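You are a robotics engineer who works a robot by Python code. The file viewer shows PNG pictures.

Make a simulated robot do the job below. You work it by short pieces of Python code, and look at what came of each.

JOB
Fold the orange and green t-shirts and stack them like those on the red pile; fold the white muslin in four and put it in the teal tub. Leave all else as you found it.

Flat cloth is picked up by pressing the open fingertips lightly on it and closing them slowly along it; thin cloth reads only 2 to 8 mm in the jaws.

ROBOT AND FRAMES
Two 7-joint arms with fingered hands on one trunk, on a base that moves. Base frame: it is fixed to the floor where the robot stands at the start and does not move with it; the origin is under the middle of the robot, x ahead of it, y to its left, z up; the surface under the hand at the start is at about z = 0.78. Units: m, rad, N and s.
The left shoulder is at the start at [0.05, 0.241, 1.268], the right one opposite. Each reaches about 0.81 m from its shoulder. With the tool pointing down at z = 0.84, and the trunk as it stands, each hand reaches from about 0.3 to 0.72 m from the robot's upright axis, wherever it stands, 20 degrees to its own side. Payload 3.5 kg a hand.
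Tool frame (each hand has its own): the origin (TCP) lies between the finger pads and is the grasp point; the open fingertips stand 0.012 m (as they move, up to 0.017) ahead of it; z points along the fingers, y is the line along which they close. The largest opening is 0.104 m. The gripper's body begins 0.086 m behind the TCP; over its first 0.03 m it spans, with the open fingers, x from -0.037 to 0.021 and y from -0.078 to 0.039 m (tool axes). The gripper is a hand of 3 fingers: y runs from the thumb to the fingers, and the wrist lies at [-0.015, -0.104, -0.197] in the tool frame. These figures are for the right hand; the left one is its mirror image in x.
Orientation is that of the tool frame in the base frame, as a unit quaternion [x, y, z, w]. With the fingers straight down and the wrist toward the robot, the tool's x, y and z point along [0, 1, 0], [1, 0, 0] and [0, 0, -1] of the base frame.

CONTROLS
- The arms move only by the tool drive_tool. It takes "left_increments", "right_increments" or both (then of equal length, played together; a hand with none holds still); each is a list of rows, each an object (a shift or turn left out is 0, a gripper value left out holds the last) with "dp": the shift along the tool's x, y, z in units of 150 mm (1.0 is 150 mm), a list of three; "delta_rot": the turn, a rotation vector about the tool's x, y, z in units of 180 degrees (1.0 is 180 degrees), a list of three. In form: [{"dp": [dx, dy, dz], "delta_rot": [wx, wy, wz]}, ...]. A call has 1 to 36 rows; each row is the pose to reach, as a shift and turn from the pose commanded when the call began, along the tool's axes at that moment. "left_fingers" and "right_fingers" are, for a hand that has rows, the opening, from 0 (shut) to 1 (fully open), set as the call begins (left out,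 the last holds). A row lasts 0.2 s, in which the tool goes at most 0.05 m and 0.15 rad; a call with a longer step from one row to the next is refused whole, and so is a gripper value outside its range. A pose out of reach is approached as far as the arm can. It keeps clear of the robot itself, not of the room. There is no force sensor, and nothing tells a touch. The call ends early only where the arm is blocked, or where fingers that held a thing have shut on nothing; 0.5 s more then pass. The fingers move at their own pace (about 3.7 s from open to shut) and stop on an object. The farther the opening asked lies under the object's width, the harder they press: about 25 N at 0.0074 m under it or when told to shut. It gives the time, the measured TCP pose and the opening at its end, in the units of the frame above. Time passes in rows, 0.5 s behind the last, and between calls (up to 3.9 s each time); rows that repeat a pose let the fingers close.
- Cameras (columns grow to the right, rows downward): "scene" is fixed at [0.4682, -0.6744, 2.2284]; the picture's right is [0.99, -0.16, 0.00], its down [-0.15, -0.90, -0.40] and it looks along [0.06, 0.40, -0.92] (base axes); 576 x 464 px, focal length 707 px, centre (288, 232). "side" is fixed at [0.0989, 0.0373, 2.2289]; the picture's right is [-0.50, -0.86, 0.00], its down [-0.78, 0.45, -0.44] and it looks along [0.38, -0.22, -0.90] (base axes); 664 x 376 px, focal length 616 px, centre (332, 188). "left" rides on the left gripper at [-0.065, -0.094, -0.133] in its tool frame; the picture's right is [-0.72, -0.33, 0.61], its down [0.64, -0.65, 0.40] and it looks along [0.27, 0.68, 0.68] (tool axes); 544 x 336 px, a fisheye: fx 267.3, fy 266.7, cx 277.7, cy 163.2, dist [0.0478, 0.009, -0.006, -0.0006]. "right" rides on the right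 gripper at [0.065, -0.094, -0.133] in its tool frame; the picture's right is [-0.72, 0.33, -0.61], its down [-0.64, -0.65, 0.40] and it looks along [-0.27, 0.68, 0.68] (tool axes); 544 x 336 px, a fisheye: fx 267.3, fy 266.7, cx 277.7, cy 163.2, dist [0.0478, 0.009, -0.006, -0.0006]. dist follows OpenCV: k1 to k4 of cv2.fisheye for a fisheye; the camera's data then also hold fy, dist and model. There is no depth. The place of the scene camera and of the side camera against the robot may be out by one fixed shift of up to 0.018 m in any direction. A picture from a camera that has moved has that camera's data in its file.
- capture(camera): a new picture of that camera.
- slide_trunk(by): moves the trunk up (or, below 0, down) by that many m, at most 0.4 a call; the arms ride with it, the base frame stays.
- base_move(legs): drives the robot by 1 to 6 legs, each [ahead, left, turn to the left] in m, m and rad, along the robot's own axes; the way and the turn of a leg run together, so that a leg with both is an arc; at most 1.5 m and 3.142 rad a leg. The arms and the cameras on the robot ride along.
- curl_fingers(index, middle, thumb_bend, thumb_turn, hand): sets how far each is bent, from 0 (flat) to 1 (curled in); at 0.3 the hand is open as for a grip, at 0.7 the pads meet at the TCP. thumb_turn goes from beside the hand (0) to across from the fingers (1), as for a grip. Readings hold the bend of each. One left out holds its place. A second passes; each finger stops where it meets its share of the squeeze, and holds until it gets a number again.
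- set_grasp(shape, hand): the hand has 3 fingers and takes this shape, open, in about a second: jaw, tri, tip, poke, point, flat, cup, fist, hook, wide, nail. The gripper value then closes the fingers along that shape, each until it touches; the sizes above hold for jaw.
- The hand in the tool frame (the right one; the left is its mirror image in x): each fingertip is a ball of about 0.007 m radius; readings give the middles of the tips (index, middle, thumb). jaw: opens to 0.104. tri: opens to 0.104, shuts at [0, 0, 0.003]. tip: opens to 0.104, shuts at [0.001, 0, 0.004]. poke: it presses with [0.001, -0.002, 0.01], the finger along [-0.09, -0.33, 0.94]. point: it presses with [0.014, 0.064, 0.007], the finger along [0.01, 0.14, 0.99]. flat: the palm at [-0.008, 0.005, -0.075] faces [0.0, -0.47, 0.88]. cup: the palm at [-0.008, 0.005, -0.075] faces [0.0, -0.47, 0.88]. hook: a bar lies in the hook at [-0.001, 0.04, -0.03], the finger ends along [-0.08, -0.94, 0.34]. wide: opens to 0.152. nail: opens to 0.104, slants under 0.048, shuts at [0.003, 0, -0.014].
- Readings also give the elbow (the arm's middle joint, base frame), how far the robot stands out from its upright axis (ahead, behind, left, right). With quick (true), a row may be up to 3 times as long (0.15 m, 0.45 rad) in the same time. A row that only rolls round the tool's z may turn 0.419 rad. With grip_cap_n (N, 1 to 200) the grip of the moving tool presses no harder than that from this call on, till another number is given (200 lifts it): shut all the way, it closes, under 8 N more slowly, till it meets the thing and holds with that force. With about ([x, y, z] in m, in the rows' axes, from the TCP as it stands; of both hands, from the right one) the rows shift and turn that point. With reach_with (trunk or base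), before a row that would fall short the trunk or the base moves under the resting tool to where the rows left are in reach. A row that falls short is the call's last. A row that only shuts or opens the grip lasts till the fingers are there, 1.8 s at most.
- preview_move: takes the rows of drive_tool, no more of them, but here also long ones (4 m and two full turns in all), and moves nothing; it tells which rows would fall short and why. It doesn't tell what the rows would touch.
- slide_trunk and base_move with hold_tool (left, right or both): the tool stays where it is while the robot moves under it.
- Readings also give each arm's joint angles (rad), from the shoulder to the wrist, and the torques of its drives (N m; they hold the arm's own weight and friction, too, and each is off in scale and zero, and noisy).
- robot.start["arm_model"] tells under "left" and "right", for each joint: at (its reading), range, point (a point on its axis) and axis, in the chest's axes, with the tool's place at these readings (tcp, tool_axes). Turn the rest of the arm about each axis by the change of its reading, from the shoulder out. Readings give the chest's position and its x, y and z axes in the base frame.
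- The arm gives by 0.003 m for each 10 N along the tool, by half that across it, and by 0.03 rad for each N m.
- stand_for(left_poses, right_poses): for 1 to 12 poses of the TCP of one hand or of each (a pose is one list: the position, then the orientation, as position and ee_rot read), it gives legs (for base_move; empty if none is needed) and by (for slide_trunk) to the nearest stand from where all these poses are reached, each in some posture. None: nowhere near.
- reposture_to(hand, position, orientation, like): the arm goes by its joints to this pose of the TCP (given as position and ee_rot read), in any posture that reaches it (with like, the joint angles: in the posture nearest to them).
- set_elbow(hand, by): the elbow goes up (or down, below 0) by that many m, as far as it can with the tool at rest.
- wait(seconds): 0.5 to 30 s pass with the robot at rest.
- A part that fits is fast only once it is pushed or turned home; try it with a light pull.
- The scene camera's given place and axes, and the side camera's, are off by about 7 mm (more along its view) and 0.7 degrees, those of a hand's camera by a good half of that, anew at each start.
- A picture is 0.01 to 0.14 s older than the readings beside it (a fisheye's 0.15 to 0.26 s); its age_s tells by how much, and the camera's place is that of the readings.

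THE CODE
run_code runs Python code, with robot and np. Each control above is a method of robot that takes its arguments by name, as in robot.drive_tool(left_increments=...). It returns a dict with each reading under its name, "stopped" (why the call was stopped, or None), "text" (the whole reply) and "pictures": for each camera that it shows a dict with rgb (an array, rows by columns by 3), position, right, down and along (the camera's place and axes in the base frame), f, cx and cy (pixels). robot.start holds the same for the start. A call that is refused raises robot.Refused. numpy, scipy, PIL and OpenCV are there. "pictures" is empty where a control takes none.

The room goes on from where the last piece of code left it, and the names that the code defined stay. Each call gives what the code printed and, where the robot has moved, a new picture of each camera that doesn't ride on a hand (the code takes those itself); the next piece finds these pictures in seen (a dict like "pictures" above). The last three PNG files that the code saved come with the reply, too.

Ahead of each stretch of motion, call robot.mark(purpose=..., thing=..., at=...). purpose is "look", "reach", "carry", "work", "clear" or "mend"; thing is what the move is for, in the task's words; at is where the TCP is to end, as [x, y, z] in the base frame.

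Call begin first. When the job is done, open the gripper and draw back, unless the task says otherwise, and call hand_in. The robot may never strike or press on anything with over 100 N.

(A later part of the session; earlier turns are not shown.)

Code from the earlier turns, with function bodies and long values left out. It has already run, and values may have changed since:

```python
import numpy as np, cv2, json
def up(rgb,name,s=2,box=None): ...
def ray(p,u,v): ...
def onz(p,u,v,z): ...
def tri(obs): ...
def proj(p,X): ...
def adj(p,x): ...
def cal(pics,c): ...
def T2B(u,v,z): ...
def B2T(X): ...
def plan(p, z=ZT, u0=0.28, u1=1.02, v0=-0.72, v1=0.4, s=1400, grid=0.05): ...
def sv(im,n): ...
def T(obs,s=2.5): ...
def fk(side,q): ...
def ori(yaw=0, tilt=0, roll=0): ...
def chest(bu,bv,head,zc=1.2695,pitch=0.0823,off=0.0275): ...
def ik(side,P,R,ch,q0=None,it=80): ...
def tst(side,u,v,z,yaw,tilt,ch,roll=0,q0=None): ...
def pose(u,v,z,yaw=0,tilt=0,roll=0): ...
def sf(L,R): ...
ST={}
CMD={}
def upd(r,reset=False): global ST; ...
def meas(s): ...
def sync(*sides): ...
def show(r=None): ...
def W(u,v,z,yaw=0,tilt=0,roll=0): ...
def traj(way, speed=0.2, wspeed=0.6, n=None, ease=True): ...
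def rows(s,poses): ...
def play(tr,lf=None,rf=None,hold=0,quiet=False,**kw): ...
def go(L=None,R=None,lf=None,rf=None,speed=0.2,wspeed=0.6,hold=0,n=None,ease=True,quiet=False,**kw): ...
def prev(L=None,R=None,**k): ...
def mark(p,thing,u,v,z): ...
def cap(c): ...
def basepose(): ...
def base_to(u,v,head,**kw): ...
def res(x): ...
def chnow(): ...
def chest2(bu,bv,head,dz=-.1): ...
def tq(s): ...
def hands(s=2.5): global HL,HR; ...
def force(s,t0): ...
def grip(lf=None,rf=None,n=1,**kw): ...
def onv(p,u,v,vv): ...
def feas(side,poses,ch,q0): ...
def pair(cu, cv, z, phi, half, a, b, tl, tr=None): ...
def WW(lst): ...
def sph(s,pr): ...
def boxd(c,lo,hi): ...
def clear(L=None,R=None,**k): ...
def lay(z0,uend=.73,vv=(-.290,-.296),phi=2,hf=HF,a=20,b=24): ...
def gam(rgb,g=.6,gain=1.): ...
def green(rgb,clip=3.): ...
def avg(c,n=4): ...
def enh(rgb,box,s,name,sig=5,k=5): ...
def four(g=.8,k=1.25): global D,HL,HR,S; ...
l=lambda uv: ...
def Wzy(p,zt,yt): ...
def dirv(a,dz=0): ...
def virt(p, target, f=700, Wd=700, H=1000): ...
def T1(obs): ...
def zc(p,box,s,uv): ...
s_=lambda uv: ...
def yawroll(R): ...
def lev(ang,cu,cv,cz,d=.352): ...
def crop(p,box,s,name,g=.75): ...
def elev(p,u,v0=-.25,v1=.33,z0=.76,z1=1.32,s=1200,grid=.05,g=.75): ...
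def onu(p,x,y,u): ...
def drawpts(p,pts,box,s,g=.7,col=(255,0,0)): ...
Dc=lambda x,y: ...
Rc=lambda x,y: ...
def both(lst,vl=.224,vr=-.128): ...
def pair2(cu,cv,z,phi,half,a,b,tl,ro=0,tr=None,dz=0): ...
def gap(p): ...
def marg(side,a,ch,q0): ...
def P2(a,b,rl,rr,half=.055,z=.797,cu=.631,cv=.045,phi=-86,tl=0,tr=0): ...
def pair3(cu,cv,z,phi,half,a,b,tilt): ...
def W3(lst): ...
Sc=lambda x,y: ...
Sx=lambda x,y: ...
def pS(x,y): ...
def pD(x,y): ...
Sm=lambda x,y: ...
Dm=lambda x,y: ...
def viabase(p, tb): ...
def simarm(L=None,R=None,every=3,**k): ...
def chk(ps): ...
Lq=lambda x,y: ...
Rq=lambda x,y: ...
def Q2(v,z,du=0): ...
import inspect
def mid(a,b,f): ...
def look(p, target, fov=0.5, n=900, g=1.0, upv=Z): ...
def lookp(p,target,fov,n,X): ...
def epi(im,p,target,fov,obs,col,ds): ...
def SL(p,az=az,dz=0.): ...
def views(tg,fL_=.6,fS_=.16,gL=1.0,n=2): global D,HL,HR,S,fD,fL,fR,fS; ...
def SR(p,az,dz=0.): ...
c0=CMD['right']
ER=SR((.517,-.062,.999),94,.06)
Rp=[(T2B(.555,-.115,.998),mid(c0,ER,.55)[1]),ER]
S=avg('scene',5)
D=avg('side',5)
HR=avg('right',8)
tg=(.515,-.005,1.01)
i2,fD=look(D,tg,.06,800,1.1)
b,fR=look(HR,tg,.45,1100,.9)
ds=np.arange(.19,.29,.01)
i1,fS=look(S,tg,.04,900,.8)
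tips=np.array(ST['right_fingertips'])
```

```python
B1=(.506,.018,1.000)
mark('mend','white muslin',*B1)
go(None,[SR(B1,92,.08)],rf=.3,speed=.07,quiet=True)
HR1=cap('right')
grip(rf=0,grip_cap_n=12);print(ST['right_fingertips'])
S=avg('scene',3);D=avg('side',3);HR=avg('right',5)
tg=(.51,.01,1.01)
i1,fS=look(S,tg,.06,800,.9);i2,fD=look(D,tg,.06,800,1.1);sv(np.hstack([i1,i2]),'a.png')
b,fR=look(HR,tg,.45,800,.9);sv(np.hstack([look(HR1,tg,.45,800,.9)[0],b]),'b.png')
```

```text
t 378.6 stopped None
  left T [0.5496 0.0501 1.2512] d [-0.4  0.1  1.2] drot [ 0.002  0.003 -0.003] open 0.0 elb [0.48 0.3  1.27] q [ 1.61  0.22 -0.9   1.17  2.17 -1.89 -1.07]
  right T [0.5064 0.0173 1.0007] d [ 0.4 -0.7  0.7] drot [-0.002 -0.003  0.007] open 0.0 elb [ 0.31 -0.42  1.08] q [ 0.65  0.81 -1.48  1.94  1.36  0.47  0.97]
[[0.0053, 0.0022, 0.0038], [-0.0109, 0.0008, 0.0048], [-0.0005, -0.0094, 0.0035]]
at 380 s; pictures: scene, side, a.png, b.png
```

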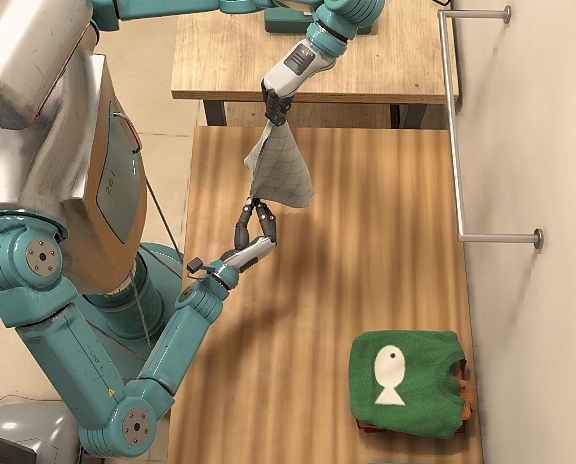

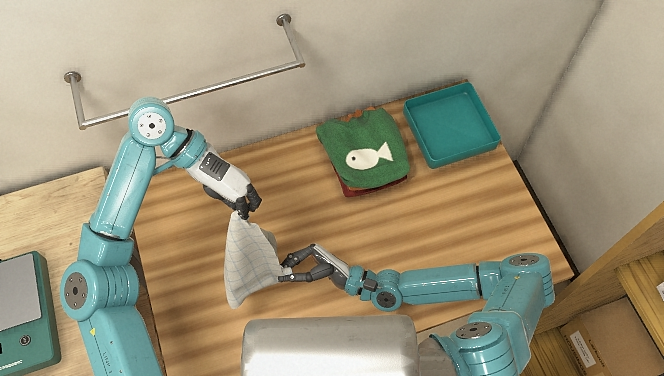

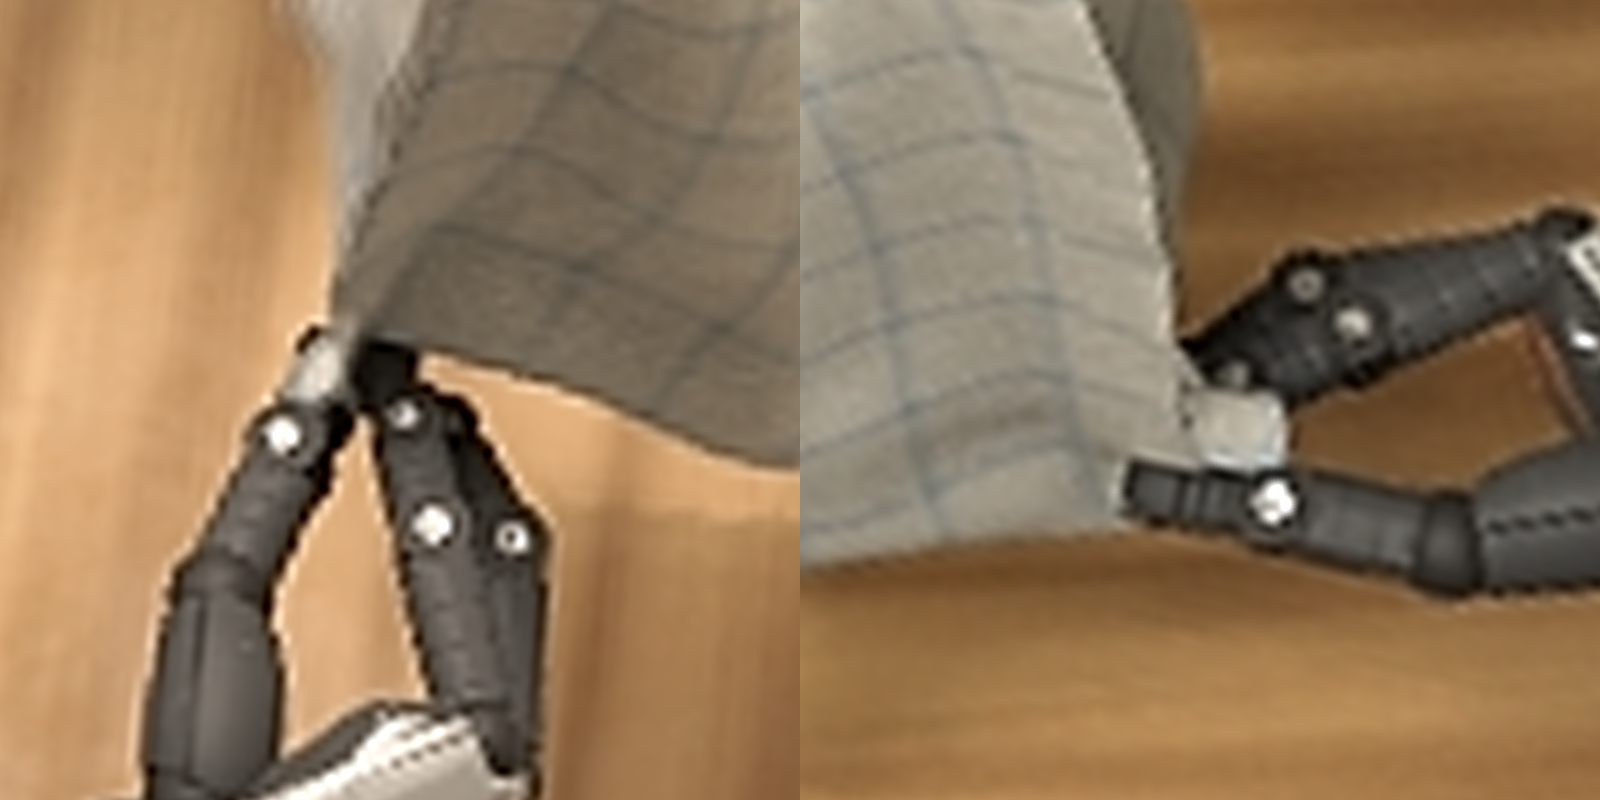

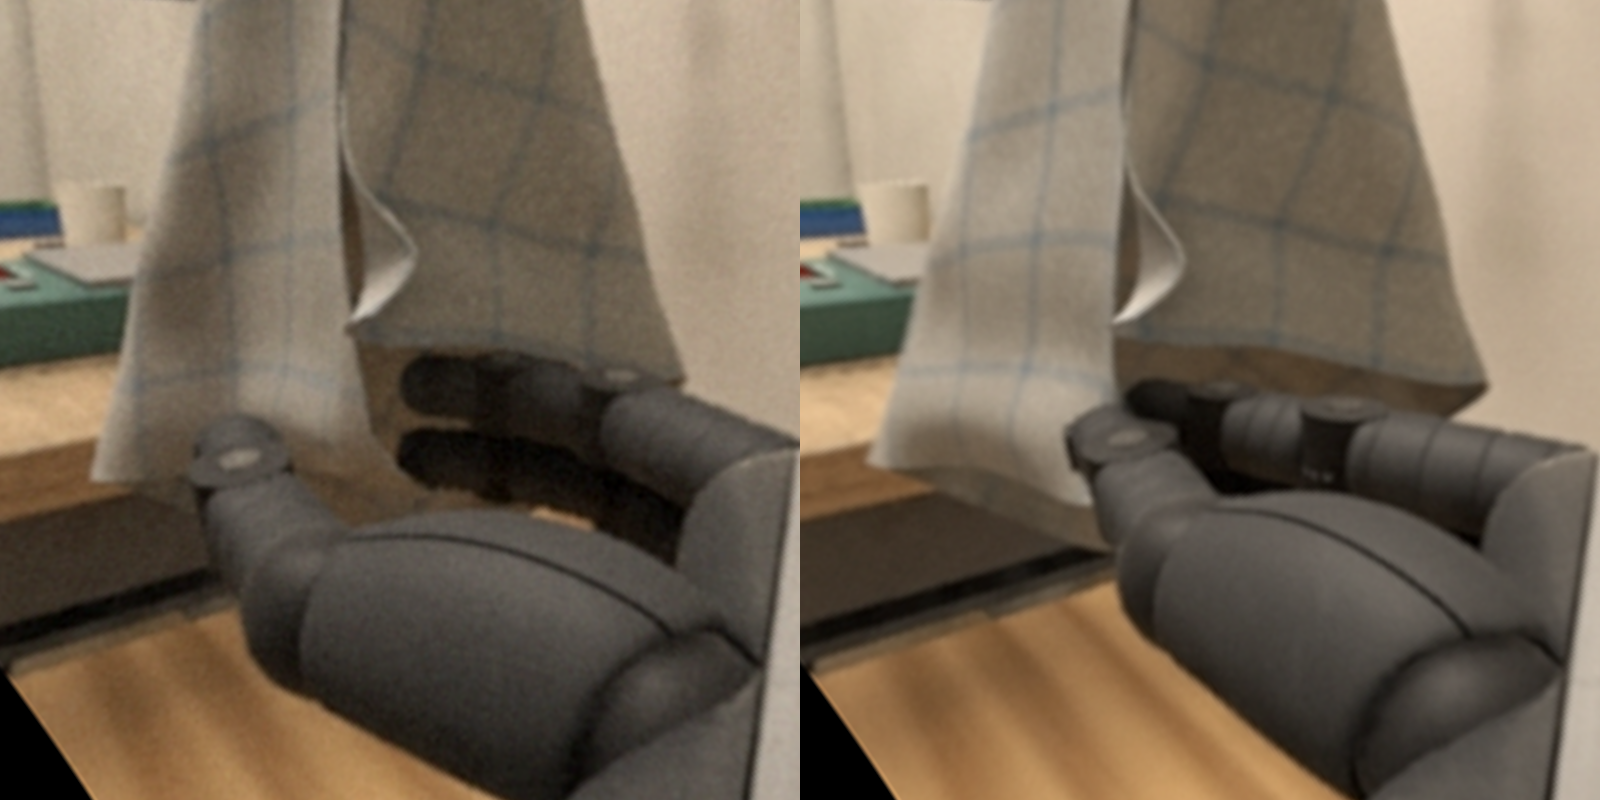

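```python
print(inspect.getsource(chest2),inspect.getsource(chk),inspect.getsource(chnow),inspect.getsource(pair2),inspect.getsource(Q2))
print(chnow(),chest2(.135,.017,0))
def seq(side,lst,ch,q0):
    out=[]
    q=np.array(q0)
    for a in lst:
        e,m,q,pts=marg(side,a,ch,q);out.append((round(e,3),round(m,2),round(q[1],2),round(q[3],2),pts[3].round(2).tolist()))
    return out
qL=[1.86,1.15,-1.76,2.43,.93,-1.03,1.04];qR=[1.93,.94,-1.84,2.02,1.54,-.74,.15]
for (bu,bv,hd) in [(.135,.017,0),(.15,-.02,-10)]:
  ch=chest2(bu,bv,hd)
  for ut,vt in [(.575,-.22)]:
    print('base',bu,bv,hd,'tub',ut,vt)
    for o in seq('right',[(.722,-.54,.815,0,15),(.477,-.54,.815,0,15),(.477,-.38,.815,0,10),(ut-.098,vt,.815,0,10)],ch,qR):print(' tubR',o)
    P=[(.6275,-.04,.791,0),(.6275,.02,.93,0),(.60,-.05,1.09,0),(ut,vt-.07,1.07,0),(ut,vt+.06,.92,0),(ut,vt-.05,.805,20)]
    for o in seq('left',[(u-.0435,v,z,-88,t) for u,v,z,t in P],ch,qL):print(' L',o)
    for o in seq('right',[(u+.0435,v,z,88,-t) for u,v,z,t in P],ch,qR):print(' R',o)
```

```text
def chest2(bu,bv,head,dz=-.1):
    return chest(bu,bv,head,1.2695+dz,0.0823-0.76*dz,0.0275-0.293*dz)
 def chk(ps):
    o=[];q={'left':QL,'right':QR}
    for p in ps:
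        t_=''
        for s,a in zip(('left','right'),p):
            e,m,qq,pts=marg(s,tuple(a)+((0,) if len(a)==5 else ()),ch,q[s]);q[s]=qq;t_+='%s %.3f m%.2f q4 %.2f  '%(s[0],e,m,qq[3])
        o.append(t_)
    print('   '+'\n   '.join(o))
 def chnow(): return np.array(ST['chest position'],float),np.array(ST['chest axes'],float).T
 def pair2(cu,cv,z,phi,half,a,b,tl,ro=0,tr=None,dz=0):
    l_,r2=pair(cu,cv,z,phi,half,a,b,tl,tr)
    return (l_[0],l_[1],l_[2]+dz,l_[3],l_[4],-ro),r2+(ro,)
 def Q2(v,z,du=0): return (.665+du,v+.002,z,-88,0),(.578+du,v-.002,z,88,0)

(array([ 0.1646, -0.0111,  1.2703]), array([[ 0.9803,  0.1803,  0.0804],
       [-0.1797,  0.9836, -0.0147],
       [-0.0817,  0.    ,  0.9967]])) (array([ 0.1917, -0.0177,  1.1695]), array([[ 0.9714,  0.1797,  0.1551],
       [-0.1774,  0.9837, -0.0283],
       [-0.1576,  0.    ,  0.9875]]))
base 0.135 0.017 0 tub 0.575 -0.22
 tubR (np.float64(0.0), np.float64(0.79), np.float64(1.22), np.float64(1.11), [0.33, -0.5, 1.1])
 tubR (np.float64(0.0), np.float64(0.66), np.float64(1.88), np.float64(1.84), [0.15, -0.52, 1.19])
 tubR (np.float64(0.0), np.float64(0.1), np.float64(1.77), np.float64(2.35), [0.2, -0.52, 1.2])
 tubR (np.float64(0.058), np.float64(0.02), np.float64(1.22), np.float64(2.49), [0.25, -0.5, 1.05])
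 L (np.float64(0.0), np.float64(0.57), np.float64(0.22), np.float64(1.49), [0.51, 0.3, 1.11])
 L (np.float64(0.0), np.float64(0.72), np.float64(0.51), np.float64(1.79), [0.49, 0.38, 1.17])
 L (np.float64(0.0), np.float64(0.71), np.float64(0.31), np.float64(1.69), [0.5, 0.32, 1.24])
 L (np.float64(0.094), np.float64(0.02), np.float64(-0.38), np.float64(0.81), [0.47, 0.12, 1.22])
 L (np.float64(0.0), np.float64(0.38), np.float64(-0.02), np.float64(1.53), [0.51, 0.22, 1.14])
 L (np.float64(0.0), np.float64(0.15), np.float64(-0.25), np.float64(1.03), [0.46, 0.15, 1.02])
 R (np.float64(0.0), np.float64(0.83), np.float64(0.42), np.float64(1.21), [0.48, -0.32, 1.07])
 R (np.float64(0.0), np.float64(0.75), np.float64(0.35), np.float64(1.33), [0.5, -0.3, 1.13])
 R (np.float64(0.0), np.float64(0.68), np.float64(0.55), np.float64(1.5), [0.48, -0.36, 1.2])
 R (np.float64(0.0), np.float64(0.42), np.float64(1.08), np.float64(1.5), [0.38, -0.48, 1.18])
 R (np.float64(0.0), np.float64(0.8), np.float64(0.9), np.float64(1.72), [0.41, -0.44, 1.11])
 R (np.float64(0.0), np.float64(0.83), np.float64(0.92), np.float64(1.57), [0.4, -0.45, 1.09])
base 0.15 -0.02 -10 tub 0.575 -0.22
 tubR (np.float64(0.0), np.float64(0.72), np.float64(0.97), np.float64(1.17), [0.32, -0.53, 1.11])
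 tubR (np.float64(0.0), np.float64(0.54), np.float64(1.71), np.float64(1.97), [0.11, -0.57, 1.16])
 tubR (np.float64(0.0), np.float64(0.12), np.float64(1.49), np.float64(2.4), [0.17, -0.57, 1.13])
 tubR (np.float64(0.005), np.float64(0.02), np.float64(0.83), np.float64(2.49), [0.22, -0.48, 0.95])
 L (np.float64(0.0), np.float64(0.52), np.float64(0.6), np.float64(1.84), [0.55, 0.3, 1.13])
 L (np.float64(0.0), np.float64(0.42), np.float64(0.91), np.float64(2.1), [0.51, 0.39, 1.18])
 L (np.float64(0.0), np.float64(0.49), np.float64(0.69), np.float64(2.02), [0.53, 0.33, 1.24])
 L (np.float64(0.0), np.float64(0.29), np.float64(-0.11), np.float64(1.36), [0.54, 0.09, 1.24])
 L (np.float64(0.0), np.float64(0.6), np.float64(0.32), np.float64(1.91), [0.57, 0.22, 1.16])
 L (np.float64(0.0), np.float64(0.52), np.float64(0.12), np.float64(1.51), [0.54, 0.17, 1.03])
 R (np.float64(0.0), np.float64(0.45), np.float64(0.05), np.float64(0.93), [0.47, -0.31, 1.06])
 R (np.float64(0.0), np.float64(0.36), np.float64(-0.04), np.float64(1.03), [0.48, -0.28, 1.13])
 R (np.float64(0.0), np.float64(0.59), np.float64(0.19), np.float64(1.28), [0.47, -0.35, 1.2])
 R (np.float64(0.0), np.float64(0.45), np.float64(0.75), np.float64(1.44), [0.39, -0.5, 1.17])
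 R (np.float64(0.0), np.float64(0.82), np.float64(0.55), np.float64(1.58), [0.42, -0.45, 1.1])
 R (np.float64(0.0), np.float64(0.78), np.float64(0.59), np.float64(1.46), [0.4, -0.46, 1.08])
at 380 s; pictures: none, as the robot has not moved
```

```python
def seq(side,lst,ch,q0):
    out=[];q=np.array(q0)
    for a in lst:
        e,m,q,pts=marg(side,a,ch,q);out.append('%s m%.2f q2 %.2f q4 %.2f e(%.2f %.2f %.2f)'%('OK ' if e<.002 else '%.3f'%e,m,q[1],q[3],*pts[3]))
    return out
for (bu,bv,hd) in [(.135,-.02,-10),(.135,-.02,-18),(.11,-.02,-15)]:
  ch=chest2(bu,bv,hd)
  for ut,vt in [(.58,-.22)]:
    print('base',bu,bv,hd,'tub',ut,vt)
    for o in seq('right',[(.722,-.53,.815,0,0),(.6,-.53,.815,0,0),(.49,-.50,.815,0,0),(.482,-.38,.815,0,0),(ut-.098,vt+.01,.815,0,0)],ch,qR):print(' tubR',o)
    P=[(.6275,-.04,.791,0),(.6275,.02,.93,0),(.60,-.05,1.09,0),(ut,vt-.07,1.07,0),(ut,vt+.06,.92,0),(ut,vt-.05,.805,20)]
    for o in seq('left',[(u-.0435,v,z,-88,t) for u,v,z,t in P],ch,qL):print(' L',o)
    for o in seq('right',[(u+.0435,v,z,88,-t) for u,v,z,t in P],ch,qR):print(' R',o)
```

```text
base 0.135 -0.02 -10 tub 0.58 -0.22
 tubR OK  m0.85 q2 0.78 q4 0.89 e(0.36 -0.50 1.11)
 tubR OK  m0.80 q2 1.23 q4 1.55 e(0.24 -0.56 1.13)
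 tubR OK  m0.51 q2 1.55 q4 2.00 e(0.15 -0.57 1.15)
 tubR OK  m0.20 q2 1.39 q4 2.31 e(0.19 -0.57 1.12)
 tubR OK  m0.11 q2 0.81 q4 2.40 e(0.32 -0.50 1.03)
 L OK  m0.51 q2 0.58 q4 1.78 e(0.54 0.30 1.13)
 L OK  m0.48 q2 0.90 q4 2.03 e(0.50 0.38 1.18)
 L OK  m0.54 q2 0.68 q4 1.97 e(0.52 0.33 1.24)
 L OK  m0.29 q2 -0.11 q4 1.29 e(0.53 0.09 1.23)
 L OK  m0.67 q2 0.33 q4 1.85 e(0.55 0.22 1.15)
 L OK  m0.52 q2 0.12 q4 1.44 e(0.52 0.16 1.04)
 R OK  m0.39 q2 -0.01 q4 0.78 e(0.45 -0.29 1.06)
 R OK  m0.31 q2 -0.09 q4 0.90 e(0.47 -0.27 1.13)
 R OK  m0.55 q2 0.15 q4 1.18 e(0.46 -0.34 1.20)
 R OK  m0.42 q2 0.69 q4 1.32 e(0.39 -0.48 1.17)
 R OK  m0.80 q2 0.50 q4 1.47 e(0.41 -0.44 1.10)
 R OK  m0.76 q2 0.53 q4 1.34 e(0.40 -0.44 1.07)
base 0.135 -0.02 -18 tub 0.58 -0.22
 tubR OK  m0.46 q2 0.43 q4 0.49 e(0.36 -0.45 1.09)
 tubR OK  m0.82 q2 0.98 q4 1.41 e(0.24 -0.55 1.12)
 tubR OK  m0.60 q2 1.32 q4 1.91 e(0.14 -0.57 1.13)
 tubR OK  m0.31 q2 1.17 q4 2.21 e(0.17 -0.56 1.10)
 tubR OK  m0.22 q2 0.65 q4 2.29 e(0.28 -0.49 1.02)
 L OK  m0.55 q2 0.81 q4 1.92 e(0.56 0.31 1.12)
 L OK  m0.34 q2 1.14 q4 2.17 e(0.51 0.39 1.17)
 L OK  m0.40 q2 0.89 q4 2.11 e(0.54 0.33 1.23)
 L OK  m0.49 q2 0.09 q4 1.48 e(0.56 0.09 1.24)
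 L OK  m0.51 q2 0.53 q4 2.00 e(0.58 0.22 1.15)
 L OK  m0.71 q2 0.31 q4 1.60 e(0.55 0.17 1.03)
 R 0.075 m0.02 q2 -0.38 q4 0.30 e(0.41 -0.22 1.07)
 R 0.047 m0.02 q2 -0.38 q4 0.42 e(0.43 -0.22 1.13)
 R OK  m0.27 q2 -0.13 q4 0.89 e(0.43 -0.30 1.20)
 R OK  m0.35 q2 0.41 q4 1.09 e(0.38 -0.45 1.17)
 R OK  m0.65 q2 0.25 q4 1.25 e(0.39 -0.41 1.09)
 R OK  m0.68 q2 0.28 q4 1.11 e(0.38 -0.41 1.07)
base 0.11 -0.02 -15 tub 0.58 -0.22
 tubR 0.003 m0.21 q2 0.33 q4 0.25 e(0.37 -0.42 1.08)
 tubR OK  m1.16 q2 0.95 q4 1.36 e(0.22 -0.54 1.05)
 tubR OK  m0.64 q2 1.30 q4 1.87 e(0.12 -0.57 1.09)
 tubR OK  m0.35 q2 1.13 q4 2.17 e(0.15 -0.55 1.05)
 tubR OK  m0.26 q2 0.62 q4 2.25 e(0.24 -0.46 0.96)
 L OK  m0.54 q2 0.70 q4 1.77 e(0.53 0.30 1.13)
 L OK  m0.49 q2 1.02 q4 2.02 e(0.49 0.38 1.17)
 L OK  m0.55 q2 0.79 q4 1.96 e(0.51 0.32 1.23)
 L OK  m0.41 q2 0.01 q4 1.32 e(0.52 0.09 1.23)
 L OK  m0.65 q2 0.46 q4 1.86 e(0.55 0.22 1.15)
 L OK  m0.63 q2 0.23 q4 1.45 e(0.52 0.16 1.04)
 R 0.024 m0.14 q2 -0.26 q4 0.44 e(0.40 -0.24 1.06)
 R 0.107 m0.02 q2 -0.38 q4 0.27 e(0.42 -0.21 1.14)
 R OK  m0.26 q2 -0.14 q4 0.77 e(0.42 -0.28 1.20)
 R OK  m0.30 q2 0.40 q4 0.99 e(0.38 -0.44 1.17)
 R OK  m0.65 q2 0.25 q4 1.17 e(0.39 -0.39 1.09)
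 R OK  m0.68 q2 0.28 q4 1.01 e(0.38 -0.40 1.07)
at 380 s; pictures: none, as the robot has not moved
```

```python
CV=.075;HF=.1235
EL=W(.53,CV+HF,1.13,0,-6);ER=W(.53,CV-HF,1.13,0,-6)
cL=CMD['left'];cR=CMD['right']
Lp=[W(.55,.085,1.247,-100,10),W(.545,.14,1.228,-62,4),W(.535,.182,1.18,-28,-2),EL]
Rp=[(T2B(.515,-.015,1.018),mid(cR,ER,.2)[1]),(T2B(.525,-.04,1.062),mid(cR,ER,.5)[1]),(T2B(.53,-.048,1.10),mid(cR,ER,.78)[1]),ER]
tr=traj({'left':Lp,'right':Rp},speed=.12,wspeed=.55)
print([round(float(np.linalg.norm(a[0]-b[0])),3) for a,b in zip(tr['left'],tr['right'])])
simarm(Lp,Rp,every=4,speed=.12,wspeed=.55);clear(Lp,Rp);prev(Lp,Rp)
ch=chnow()
P=[(.51,1.07,-10),(.53,1.045,-8),(.58,1.02,0),(.652,.966,12),(.718,.90,22),(.63,.855,28),(.57,.80,36)]
for o in seq('left',[(u,CV+HF,z,0,t) for u,z,t in P],ch,qL):print(' L',o)
for o in seq('right',[(u,CV-HF,z,0,t) for u,z,t in P],ch,qR):print(' R',o)
```

```text
[0.256, 0.255, 0.254, 0.254, 0.253, 0.252, 0.252, 0.25, 0.249, 0.247, 0.246, 0.246, 0.245, 0.245, 0.244, 0.244, 0.244, 0.244, 0.243, 0.244, 0.245, 0.246, 0.247]
left 0.0 [ 1.63  0.47 -1.    1.48  2.17 -1.58 -0.79] elb [0.46 0.37 1.28] wr [0.62 0.19 1.42]
left 0.0 [ 1.63  0.69 -1.    1.78  1.99 -1.39 -0.37] elb [0.43 0.43 1.28] wr [0.56 0.23 1.42]
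left 0.0 [ 1.69  0.87 -1.09  2.02  1.78 -1.3   0.09] elb [0.4  0.47 1.29] wr [0.51 0.25 1.42]
left 0.0 [ 1.78  0.98 -1.23  2.21  1.56 -1.33  0.59] elb [0.37 0.49 1.3 ] wr [0.47 0.25 1.4 ]
left 0.0 [ 1.85  0.98 -1.41  2.33  1.36 -1.46  1.1 ] elb [0.37 0.49 1.31] wr [0.45 0.23 1.36]
left 0.0 [ 1.89  0.94 -1.56  2.36  1.28 -1.54  1.43] elb [0.38 0.48 1.32] wr [0.45 0.21 1.34]
right 0.0001 [ 0.61  0.92 -1.3   2.09  1.91  0.23  0.38] elb [ 0.29 -0.45  1.1 ] wr [ 0.42 -0.21  1.02]
right 0.0001 [ 1.41  1.   -2.02  2.27  2.56  0.45 -0.02] elb [ 0.36 -0.46  1.21] wr [ 0.42 -0.22  1.09]
right 0.0514 [ 2.23  0.67 -2.55  2.41  2.84  0.57  0.1 ] elb [ 0.4  -0.4   1.38] wr [ 0.44 -0.19  1.2 ]
right 0.1521 [ 2.73  0.13 -2.55  2.47  2.84  0.44  0.58] elb [ 0.35 -0.25  1.52] wr [ 0.4  -0.11  1.29]
right 0.1253 [ 2.95 -0.22 -2.55  2.34  2.38  0.09  1.27] elb [ 0.29 -0.14  1.54] wr [ 0.41 -0.06  1.3 ]
right 0.0001 [ 2.39  0.4  -2.05  2.2   1.48 -1.14  1.78] elb [ 0.41 -0.32  1.45] wr [ 0.45 -0.06  1.34]
21 {}
21 rows: every row is in reach
left fingertips at the last pose, as now bent (base frame): [[0.557, 0.093, 1.127], [0.557, 0.11, 1.127], [0.55, 0.102, 1.128]]
right fingertips at the last pose, as now bent (base frame): [[0.515, -0.139, 1.127], [0.512, -0.154, 1.127], [0.504, -0.142, 1.128]]
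 L OK  m0.10 q2 0.94 q4 2.41 e(0.38 0.49 1.30)
 L OK  m0.15 q2 0.93 q4 2.36 e(0.39 0.48 1.28)
 L OK  m0.25 q2 0.90 q4 2.26 e(0.39 0.48 1.25)
 L OK  m0.47 q2 0.83 q4 2.04 e(0.40 0.46 1.20)
 L OK  m0.83 q2 0.70 q4 1.68 e(0.40 0.43 1.14)
 L OK  m0.65 q2 0.77 q4 1.87 e(0.34 0.45 1.09)
 L OK  m0.77 q2 0.72 q4 1.75 e(0.29 0.44 1.05)
 R OK  m0.26 q2 0.49 q4 2.25 e(0.46 -0.34 1.34)
 R OK  m0.31 q2 0.48 q4 2.21 e(0.46 -0.34 1.31)
 R OK  m0.40 q2 0.48 q4 2.11 e(0.46 -0.34 1.28)
 R OK  m0.61 q2 0.45 q4 1.90 e(0.46 -0.33 1.22)
 R OK  m0.77 q2 0.37 q4 1.55 e(0.45 -0.30 1.15)
 R OK  m0.64 q2 0.43 q4 1.73 e(0.40 -0.32 1.08)
 R OK  m0.62 q2 0.40 q4 1.61 e(0.33 -0.31 1.02)
at 384 s; pictures: scene, side
```

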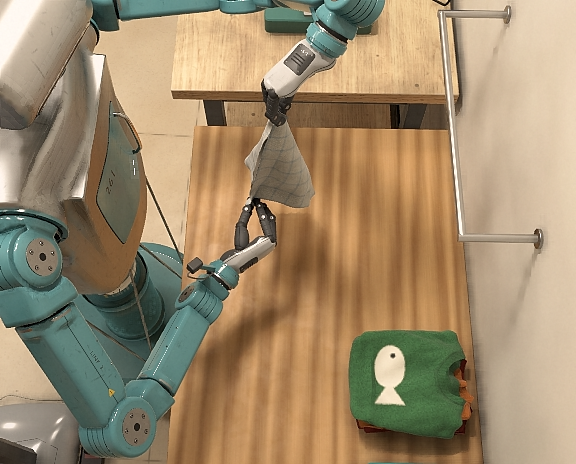

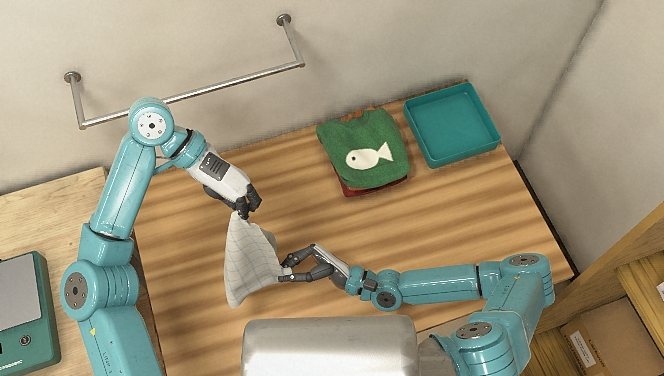

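```python
EL=W(.56,CV+HF,1.125,0,-2);ER=W(.56,CV-HF,1.125,0,-2)
Lp=[W(.575,.085,1.25,-105,11),W(.595,.14,1.232,-66,7),W(.585,.182,1.18,-30,2),EL]
for a1,a2 in[(74,60),(70,50)]:
    k1=SR((.55,-.008,1.016),a1,-.05);k2=Wzy((.585,-.04,1.06),dirv(a2,-.6),dirv(a2-80,.1))
    Rp=[k1,k2,(T2B(.582,-.048,1.10),mid(k2,ER,.55)[1]),ER]
    tr=traj({'left':Lp,'right':Rp},speed=.12,wspeed=.55)
    print([round(float(np.linalg.norm(a[0]-b[0])),3) for a,b in zip(tr['left'],tr['right'])])
    simarm(None,Rp,every=3,speed=.12,wspeed=.55);clear(Lp,Rp)
simarm(Lp,None,every=4);prev(Lp,Rp)
```

```text
[0.255, 0.254, 0.254, 0.253, 0.253, 0.253, 0.252, 0.251, 0.251, 0.25, 0.249, 0.249, 0.248, 0.247, 0.245, 0.245, 0.244, 0.243, 0.243, 0.244, 0.245, 0.246, 0.247]
right 0.0 [ 0.47  0.8  -1.22  2.07  1.98  0.47  0.25] elb [ 0.28 -0.42  1.06] wr [ 0.4  -0.17  1.  ]
right 0.0001 [ 0.78  0.88 -1.43  2.24  2.54  0.81 -0.26] elb [ 0.33 -0.44  1.11] wr [ 0.4  -0.17  1.06]
right 0.0289 [ 1.08  0.85 -1.55  2.38  2.84  1.18 -0.6 ] elb [ 0.37 -0.43  1.15] wr [ 0.4  -0.15  1.13]
right 0.1907 [ 1.24  0.84 -1.42  2.49  2.84  1.4  -0.98] elb [ 0.39 -0.43  1.18] wr [ 0.4  -0.15  1.21]
right 0.0359 [ 0.46 -0.33 -0.24  2.34  2.84  1.93 -2.74] elb [ 0.31 -0.12  1.02] wr [ 0.45 -0.12  1.26]
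right 0.0771 [ 0.68 -0.33 -0.35  2.23  2.81  1.99 -2.89] elb [ 0.36 -0.11  1.05] wr [ 0.46 -0.09  1.31]
right 0.1193 [ 0.76 -0.37 -0.39  2.18  2.7   1.99 -2.98] elb [ 0.38 -0.1   1.07] wr [ 0.45 -0.07  1.34]
21 {}
[0.255, 0.254, 0.254, 0.253, 0.253, 0.253, 0.252, 0.251, 0.251, 0.25, 0.249, 0.249, 0.248, 0.247, 0.245, 0.245, 0.244, 0.243, 0.243, 0.244, 0.245, 0.246, 0.247]
right 0.0 [ 0.44  0.79 -1.21  2.07  1.95  0.49  0.25] elb [ 0.27 -0.42  1.05] wr [ 0.39 -0.17  1.  ]
right 0.0001 [ 0.61  0.8  -1.32  2.24  2.46  0.88 -0.28] elb [ 0.3  -0.42  1.07] wr [ 0.39 -0.15  1.05]
right 0.0001 [ 0.75  0.73 -1.28  2.37  2.8   1.3  -0.7 ] elb [ 0.34 -0.4   1.08] wr [ 0.39 -0.13  1.12]
right 0.0684 [ 0.36  0.3  -0.63  2.45  2.84  1.5  -1.7 ] elb [ 0.29 -0.29  0.99] wr [ 0.4  -0.12  1.19]
right 0.0251 [ 0.38 -0.26 -0.33  2.38  2.84  1.82 -2.56] elb [ 0.29 -0.14  1.  ] wr [ 0.43 -0.12  1.24]
right 0.0456 [ 0.61 -0.3  -0.35  2.27  2.84  1.99 -2.78] elb [ 0.35 -0.12  1.04] wr [ 0.45 -0.09  1.3 ]
right 0.1192 [ 0.76 -0.37 -0.39  2.18  2.7   1.99 -2.98] elb [ 0.38 -0.1   1.07] wr [ 0.45 -0.07  1.34]
21 {}
left 0.0 [ 1.64  0.47 -1.01  1.4   2.16 -1.6  -0.83] elb [0.46 0.37 1.28] wr [0.64 0.2  1.42]
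left 0.0 [ 1.63  0.68 -1.01  1.65  1.96 -1.39 -0.42] elb [0.43 0.43 1.28] wr [0.59 0.25 1.42]
left 0.0 [ 1.67  0.86 -1.11  1.91  1.69 -1.27  0.08] elb [0.4  0.47 1.29] wr [0.54 0.26 1.41]
left 0.0 [ 1.72  0.96 -1.27  2.14  1.38 -1.31  0.68] elb [0.38 0.49 1.29] wr [0.5  0.25 1.37]
left 0.0 [ 1.78  0.93 -1.47  2.29  1.17 -1.51  1.31] elb [0.38 0.48 1.3 ] wr [0.47 0.22 1.33]
left 0.0 [ 1.8   0.92 -1.51  2.31  1.16 -1.53  1.39] elb [0.39 0.48 1.3 ] wr [0.46 0.21 1.33]
21 rows: every row is in reach
left fingertips at the last pose, as now bent (base frame): [[0.587, 0.088, 1.122], [0.587, 0.105, 1.122], [0.579, 0.096, 1.122]]
right fingertips at the last pose, as now bent (base frame): [[0.545, -0.145, 1.122], [0.541, -0.16, 1.121], [0.533, -0.148, 1.122]]
at 389 s; pictures: scene, side
```

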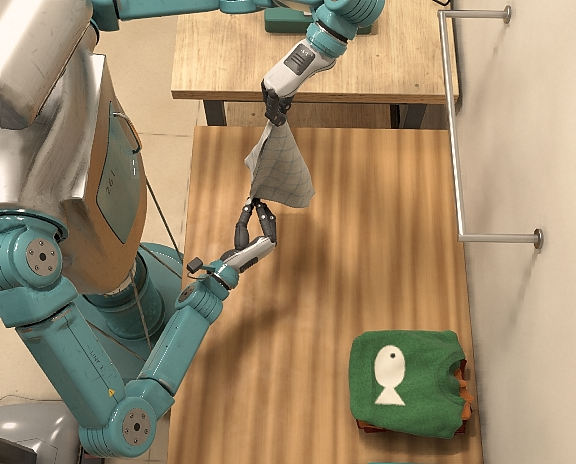

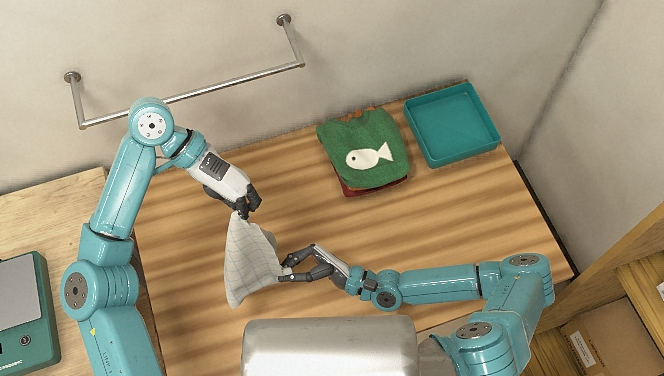

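```python
ch=chnow();q0=np.array(ST['right_joint angles'])
ERa=(.55,CV-HF,1.125,5,-2)
e,m,q1,pts=marg('right',ERa,ch,[1.4,.7,-1.2,2.2,1.2,-1.4,1.0]);print(e,m,q1.round(2))
def fkw(side,q,ch):
    p,Rt,pts,ax=fk(side,q);return ch[0]+ch[1]@p,ch[1]@Rt
P0,R0=fkw('right',q0,ch);print(B2T(P0),B2T(CMD['right'][0]))
Rp=[]
for f in np.linspace(0,1,7)[1:]:
    P,R_=fkw('right',q0+(q1-q0)*f,ch);P=P+(CMD['right'][0]-P0)*(1-f);Rp.append((P,R_));print(B2T(P).round(3),'z',B2T(R_[:,2]).round(2),'y',B2T(R_[:,1]).round(2))
simarm(None,Rp,every=2,speed=.12,wspeed=.55)
```

```text
5.939452457322507e-05 0.31082484558073276 [ 1.7   0.53 -1.41  2.2   1.1  -1.69  1.52]
[0.5063 0.0176 1.0012] [0.506 0.018 1.   ]
[0.494 0.061 1.021] z [-0.28  0.96 -0.09] y [ 0.96  0.28 -0.03]
[0.483 0.079 1.03 ] z [-0.44  0.84 -0.31] y [ 0.89  0.44 -0.09]
[0.482 0.073 1.035] z [-0.49  0.67 -0.56] y [ 0.86  0.49 -0.17]
[0.497 0.045 1.045] z [-0.42  0.46 -0.78] y [ 0.88  0.42 -0.22]
[0.523 0.003 1.073] z [-0.26  0.23 -0.94] y [ 0.94  0.28 -0.19]
[ 0.55  -0.049  1.125] z [-0.03 -0.   -1.  ] y [ 1.    0.09 -0.04]
right 0.0 [ 0.69  0.78 -1.4   1.98  1.35  0.23  0.98] elb [ 0.32 -0.41  1.08] wr [ 0.43 -0.17  1.  ]
right 0.0 [ 0.79  0.74 -1.37  2.    1.33 -0.05  1.03] elb [ 0.35 -0.41  1.09] wr [ 0.46 -0.15  1.04]
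right 0.0 [ 0.85  0.69 -1.27  2.03  1.31 -0.36  1.05] elb [ 0.36 -0.39  1.09] wr [ 0.48 -0.14  1.09]
right 0.0 [ 0.95  0.66 -1.24  2.06  1.22 -0.64  1.15] elb [ 0.38 -0.38  1.11] wr [ 0.49 -0.13  1.13]
right 0.0 [ 1.06  0.62 -1.24  2.1   1.16 -0.89  1.23] elb [ 0.41 -0.37  1.13] wr [ 0.49 -0.11  1.17]
right 0.0 [ 1.2   0.59 -1.26  2.12  1.15 -1.11  1.28] elb [ 0.43 -0.37  1.16] wr [ 0.49 -0.1   1.22]
right 0.0 [ 1.36  0.58 -1.31  2.15  1.12 -1.29  1.37] elb [ 0.44 -0.36  1.2 ] wr [ 0.48 -0.09  1.25]
right 0.0 [ 1.56  0.56 -1.41  2.18  1.12 -1.43  1.47] elb [ 0.45 -0.36  1.25] wr [ 0.47 -0.08  1.29]
right 0.0 [ 1.8   0.55 -1.54  2.2   1.15 -1.54  1.57] elb [ 0.45 -0.35  1.31] wr [ 0.46 -0.07  1.32]
right 0.0 [ 1.88  0.54 -1.59  2.2   1.18 -1.54  1.59] elb [ 0.45 -0.35  1.33] wr [ 0.45 -0.07  1.33]
at 389 s; pictures: none, as the robot has not moved
```

```python
Ror=[r for p,r in Rp]
pos=[(.50,.005,1.006),(.50,-.012,1.02),(.505,-.03,1.043),(.52,-.042,1.072),(.537,-.047,1.10),(.55,CV-HF,1.125)]
Rp=[(T2B(*p),r) for p,r in zip(pos,Ror)];Rp[-1]=W(.55,CV-HF,1.125,4,-2)
Lp=[W(.55,.07,1.247,-115,12),W(.55,.098,1.238,-94,10),W(.55,.13,1.224,-72,7),W(.55,.16,1.202,-49,4),W(.55,.186,1.168,-26,1),W(.55,CV+HF,1.125,-4,-2)]
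tr=traj({'left':Lp,'right':Rp},speed=.12,wspeed=.55)
print([round(float(np.linalg.norm(a[0]-b[0])),3) for a,b in zip(tr['left'],tr['right'])])
simarm(Lp,Rp,every=3,speed=.12,wspeed=.55);clear(Lp,Rp);prev(Lp,Rp)
```

```text
[0.256, 0.256, 0.255, 0.254, 0.253, 0.251, 0.249, 0.248, 0.247, 0.246, 0.245, 0.244, 0.243, 0.242, 0.242, 0.242, 0.243, 0.243, 0.243, 0.245, 0.246, 0.247]
left 0.0 [ 1.63  0.42 -1.    1.4   2.2  -1.64 -0.89] elb [0.47 0.36 1.28] wr [0.63 0.18 1.42]
left 0.0 [ 1.59  0.61 -0.98  1.66  2.08 -1.46 -0.59] elb [0.45 0.41 1.27] wr [0.59 0.22 1.42]
left 0.0 [ 1.59  0.77 -1.    1.88  1.92 -1.33 -0.27] elb [0.42 0.45 1.27] wr [0.55 0.25 1.41]
left 0.0 [ 1.63  0.91 -1.07  2.05  1.74 -1.26  0.09] elb [0.39 0.48 1.28] wr [0.51 0.26 1.4 ]
left 0.0 [ 1.69  0.99 -1.17  2.19  1.54 -1.28  0.47] elb [0.37 0.5  1.29] wr [0.48 0.26 1.39]
left 0.0 [ 1.74  1.01 -1.29  2.29  1.34 -1.36  0.86] elb [0.37 0.5  1.29] wr [0.46 0.25 1.36]
left 0.0 [ 1.77  0.97 -1.45  2.34  1.19 -1.49  1.26] elb [0.38 0.49 1.3 ] wr [0.45 0.22 1.33]
left 0.0 [ 1.79  0.96 -1.49  2.35  1.17 -1.5   1.33] elb [0.38 0.49 1.3 ] wr [0.45 0.22 1.33]
right 0.0 [ 0.87  0.89 -1.59  1.95  1.01  0.32  1.4 ] elb [ 0.33 -0.44  1.12] wr [ 0.44 -0.21  1.  ]
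right 0.0 [ 1.33  0.91 -1.94  1.98  0.67  0.25  1.87] elb [ 0.38 -0.44  1.19] wr [ 0.48 -0.23  1.06]
right 0.0001 [ 1.81  0.83 -2.31  2.04  0.49  0.21  2.17] elb [ 0.4  -0.43  1.28] wr [ 0.51 -0.23  1.12]
right 0.0203 [ 2.22  0.63 -2.55  2.1   0.53  0.16  2.3 ] elb [ 0.41 -0.39  1.38] wr [ 0.52 -0.2   1.2 ]
right 0.0942 [ 2.53  0.37 -2.55  2.17  0.62  0.12  2.38] elb [ 0.39 -0.32  1.47] wr [ 0.5  -0.14  1.29]
right 0.1243 [ 2.78  0.06 -2.55  2.22  0.9   0.08  2.33] elb [ 0.34 -0.22  1.53] wr [ 0.45 -0.08  1.32]
right 0.1385 [ 2.95 -0.32 -2.55  2.26  1.14  0.07  2.43] elb [ 0.28 -0.11  1.53] wr [ 0.42 -0.04  1.3 ]
right 0.1575 [ 2.95 -0.38 -2.55  2.26  1.    0.1   2.63] elb [ 0.28 -0.09  1.53] wr [ 0.41 -0.03  1.29]
21 {}
21 rows: right hand would fall short: row 13, 14, 15, 16, 17, 18, 19, 20, 21 (row 13: joint 3, 7 at its end (1 is at the shoulder); short by 0.005 m and 0.052 rad; another posture of the arm reaches the last pose; with reach_with the robot looks for a place from which the rows are in reach)
left fingertips at the last pose, as now bent (base frame): [[0.577, 0.089, 1.122], [0.578, 0.107, 1.122], [0.57, 0.098, 1.122]]
right fingertips at the last pose, as now bent (base frame): [[0.535, -0.143, 1.122], [0.532, -0.158, 1.121], [0.524, -0.147, 1.122]]
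at 393 s; pictures: scene, side
```

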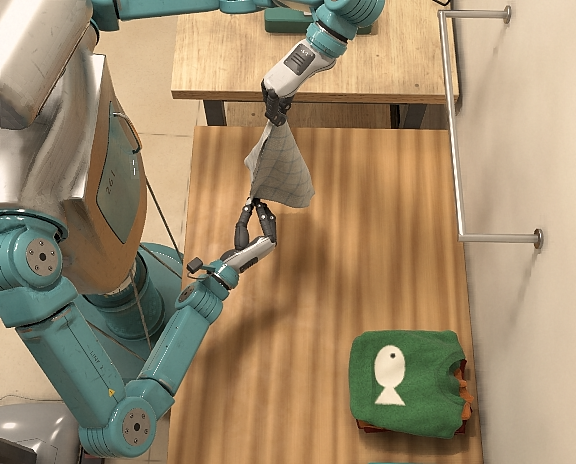

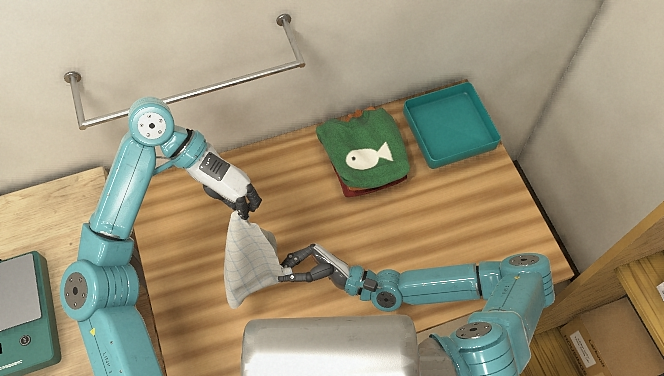

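```python
def posik(side,P,q,ch):
    q=q.copy();Pl=ch[1].T@(P-ch[0])
    for k in range(60):
        p,Rt,pts,ax=fk(side,q);J=np.cross(ax,p-pts).T[:,:4]
        q[:4]+=J.T@np.linalg.solve(J@J.T+1e-5*np.eye(3),Pl-p)
    return q
pos=[(.506,.012,1.004),(.508,-.002,1.012),(.514,-.02,1.033),(.526,-.038,1.064),(.54,-.046,1.096),(.55,CV-HF,1.125)]
Rp=[]
for f,p in zip(np.linspace(0,1,7)[1:],pos):
    q=posik('right',T2B(*p),q0+(q1-q0)*f,ch);R_=fkw('right',q,ch)[1];Rp.append((T2B(*p),R_));print(q.round(2),'z',B2T(R_[:,2]).round(2),'y',B2T(R_[:,1]).round(2))
Lp=[W(.55,.066,1.249,-115,12),W(.55,.096,1.24,-94,10),W(.55,.132,1.226,-72,7),W(.55,.163,1.202,-49,4),W(.55,.188,1.168,-26,1),W(.55,CV+HF,1.125,-4,-2)]
tr=traj({'left':Lp,'right':Rp},speed=.12,wspeed=.55)
print([round(float(np.linalg.norm(a[0]-b[0])),3) for a,b in zip(tr['left'],tr['right'])])
tr2=tr
q=q0.copy()
for i,(P,R_) in enumerate(tr['right']):
    q,e,pts=ik('right',P,R_,ch,q,it=12)
    if i%2==0:print(round(e,4),q.round(2),pts[3].round(2))
clear(Lp,Rp);prev(Lp,Rp,speed=.12,wspeed=.55)
```

```text
[ 0.82  0.9  -1.46  2.02  1.32  0.11  1.06] z [-0.22  0.96 -0.16] y [ 0.98  0.21 -0.05]
[ 1.01  0.94 -1.45  2.09  1.28 -0.25  1.16] z [-0.33  0.85 -0.41] y [ 0.94  0.31 -0.12]
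[ 1.21  0.94 -1.44  2.17  1.23 -0.61  1.25] z [-0.35  0.68 -0.64] y [ 0.93  0.33 -0.17]
[ 1.42  0.88 -1.42  2.23  1.19 -0.97  1.34] z [-0.28  0.47 -0.83] y [ 0.94  0.29 -0.16]
[ 1.59  0.73 -1.41  2.24  1.14 -1.33  1.43] z [-0.16  0.24 -0.96] y [ 0.97  0.21 -0.11]
[ 1.7   0.53 -1.41  2.2   1.1  -1.69  1.52] z [-0.03 -0.   -1.  ] y [ 1.    0.09 -0.03]
[0.256, 0.255, 0.255, 0.255, 0.254, 0.253, 0.252, 0.251, 0.25, 0.249, 0.248, 0.247, 0.246, 0.245, 0.245, 0.245, 0.245, 0.245, 0.245, 0.245, 0.246, 0.247]
0.0 [ 0.65  0.82 -1.44  1.95  1.33  0.4   0.99] [ 0.31 -0.42  1.08]
0.0 [ 0.73  0.88 -1.4   2.01  1.3   0.15  1.05] [ 0.32 -0.44  1.1 ]
0.0 [ 0.8   0.91 -1.36  2.05  1.29 -0.09  1.08] [ 0.32 -0.44  1.12]
0.0 [ 0.88  0.93 -1.3   2.09  1.31 -0.33  1.08] [ 0.33 -0.45  1.13]
0.0 [ 0.94  0.93 -1.24  2.14  1.23 -0.55  1.16] [ 0.34 -0.45  1.14]
0.0 [ 1.04  0.91 -1.2   2.18  1.21 -0.78  1.2 ] [ 0.36 -0.44  1.16]
0.0 [ 1.14  0.88 -1.19  2.22  1.17 -0.98  1.25] [ 0.37 -0.44  1.17]
0.0 [ 1.27  0.83 -1.2   2.24  1.15 -1.17  1.3 ] [ 0.4  -0.43  1.19]
0.0 [ 1.42  0.76 -1.27  2.24  1.12 -1.33  1.37] [ 0.42 -0.41  1.22]
0.0 [ 1.6   0.67 -1.38  2.24  1.12 -1.46  1.46] [ 0.44 -0.39  1.26]
0.0 [ 1.81  0.57 -1.53  2.21  1.15 -1.54  1.56] [ 0.45 -0.36  1.31]
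21 {}
22 rows: every row is in reach
left fingertips at the last pose, as now bent (base frame): [[0.577, 0.089, 1.122], [0.578, 0.107, 1.122], [0.57, 0.098, 1.122]]
right fingertips at the last pose, as now bent (base frame): [[0.535, -0.143, 1.122], [0.533, -0.158, 1.121], [0.524, -0.147, 1.122]]
at 397 s; pictures: scene, side
```

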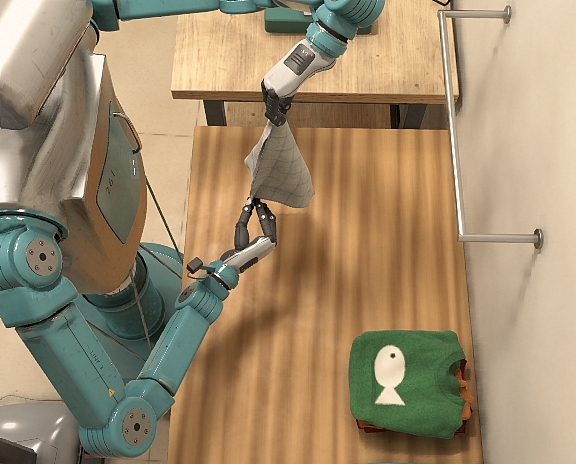

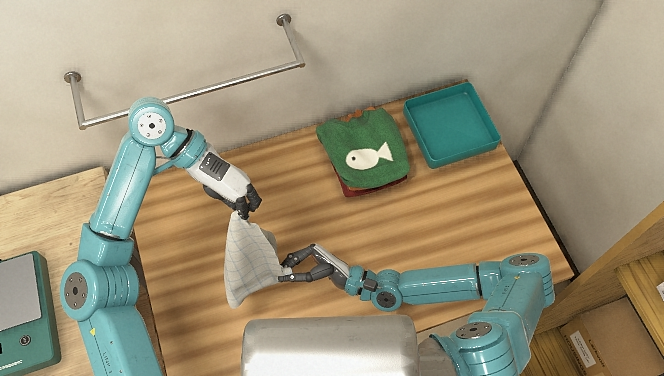

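```python
mark('mend','white muslin',.55,CV,1.125)
go(Lp,Rp,speed=.12,wspeed=.55)
print(ST['left_fingertips'],ST['right_fingertips'])
```

```text
t 401.9 stopped None
  left T [0.5499 0.1985 1.1263] d [-0.1  0.   1.3] drot [-0.01  -0.003 -0.002] open 0.0 elb [0.39 0.48 1.25] q [ 1.5   0.91 -1.16  2.35  1.1  -1.68  1.25]
  right T [ 0.5509 -0.0488  1.1259] d [ 0.9 -0.3  0.9] drot [ 0.007 -0.002  0.004] open 0.0 elb [ 0.46 -0.34  1.27] q [ 1.62  0.51 -1.32  2.19  1.07 -1.76  1.48]
[[-0.0061, 0.0035, 0.0041], [0.011, -0.0015, 0.004], [0.0007, -0.0061, 0.0047]] [[0.0042, 0.0022, 0.0044], [-0.011, 0.0011, 0.004], [-0.0005, -0.0094, 0.0035]]
at 402 s; pictures: scene, side
```

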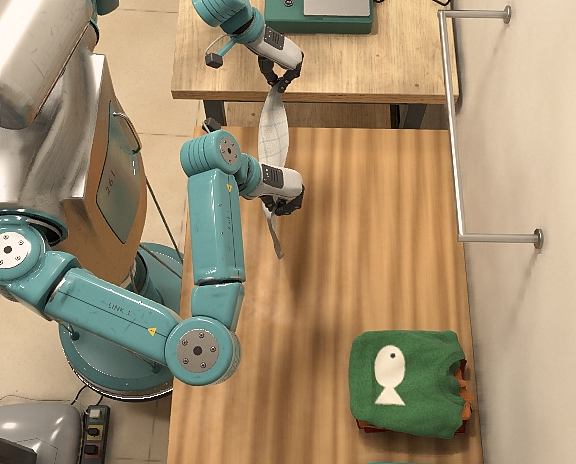

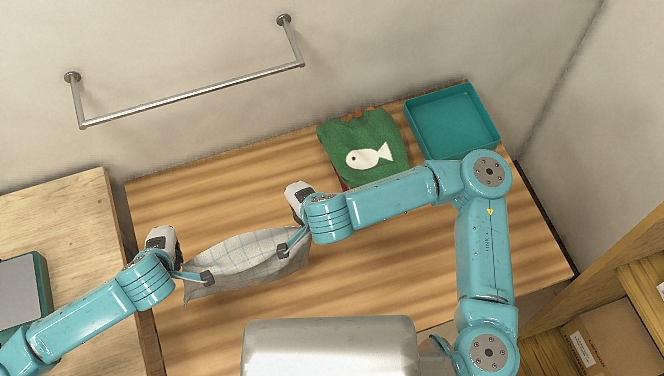

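```python
views((.55,CV,1.02),.7,.15,n=2)
four(1,1)
i1,fS=look(S,(.55,CV,1.02),.15,800,1.0);i2,fD=look(D,(.55,CV,1.02),.15,800,1.0);sv(np.hstack([i1,i2]),'c.png')
```

```text
at 403 s; pictures: a.png, b.png, c.png
```

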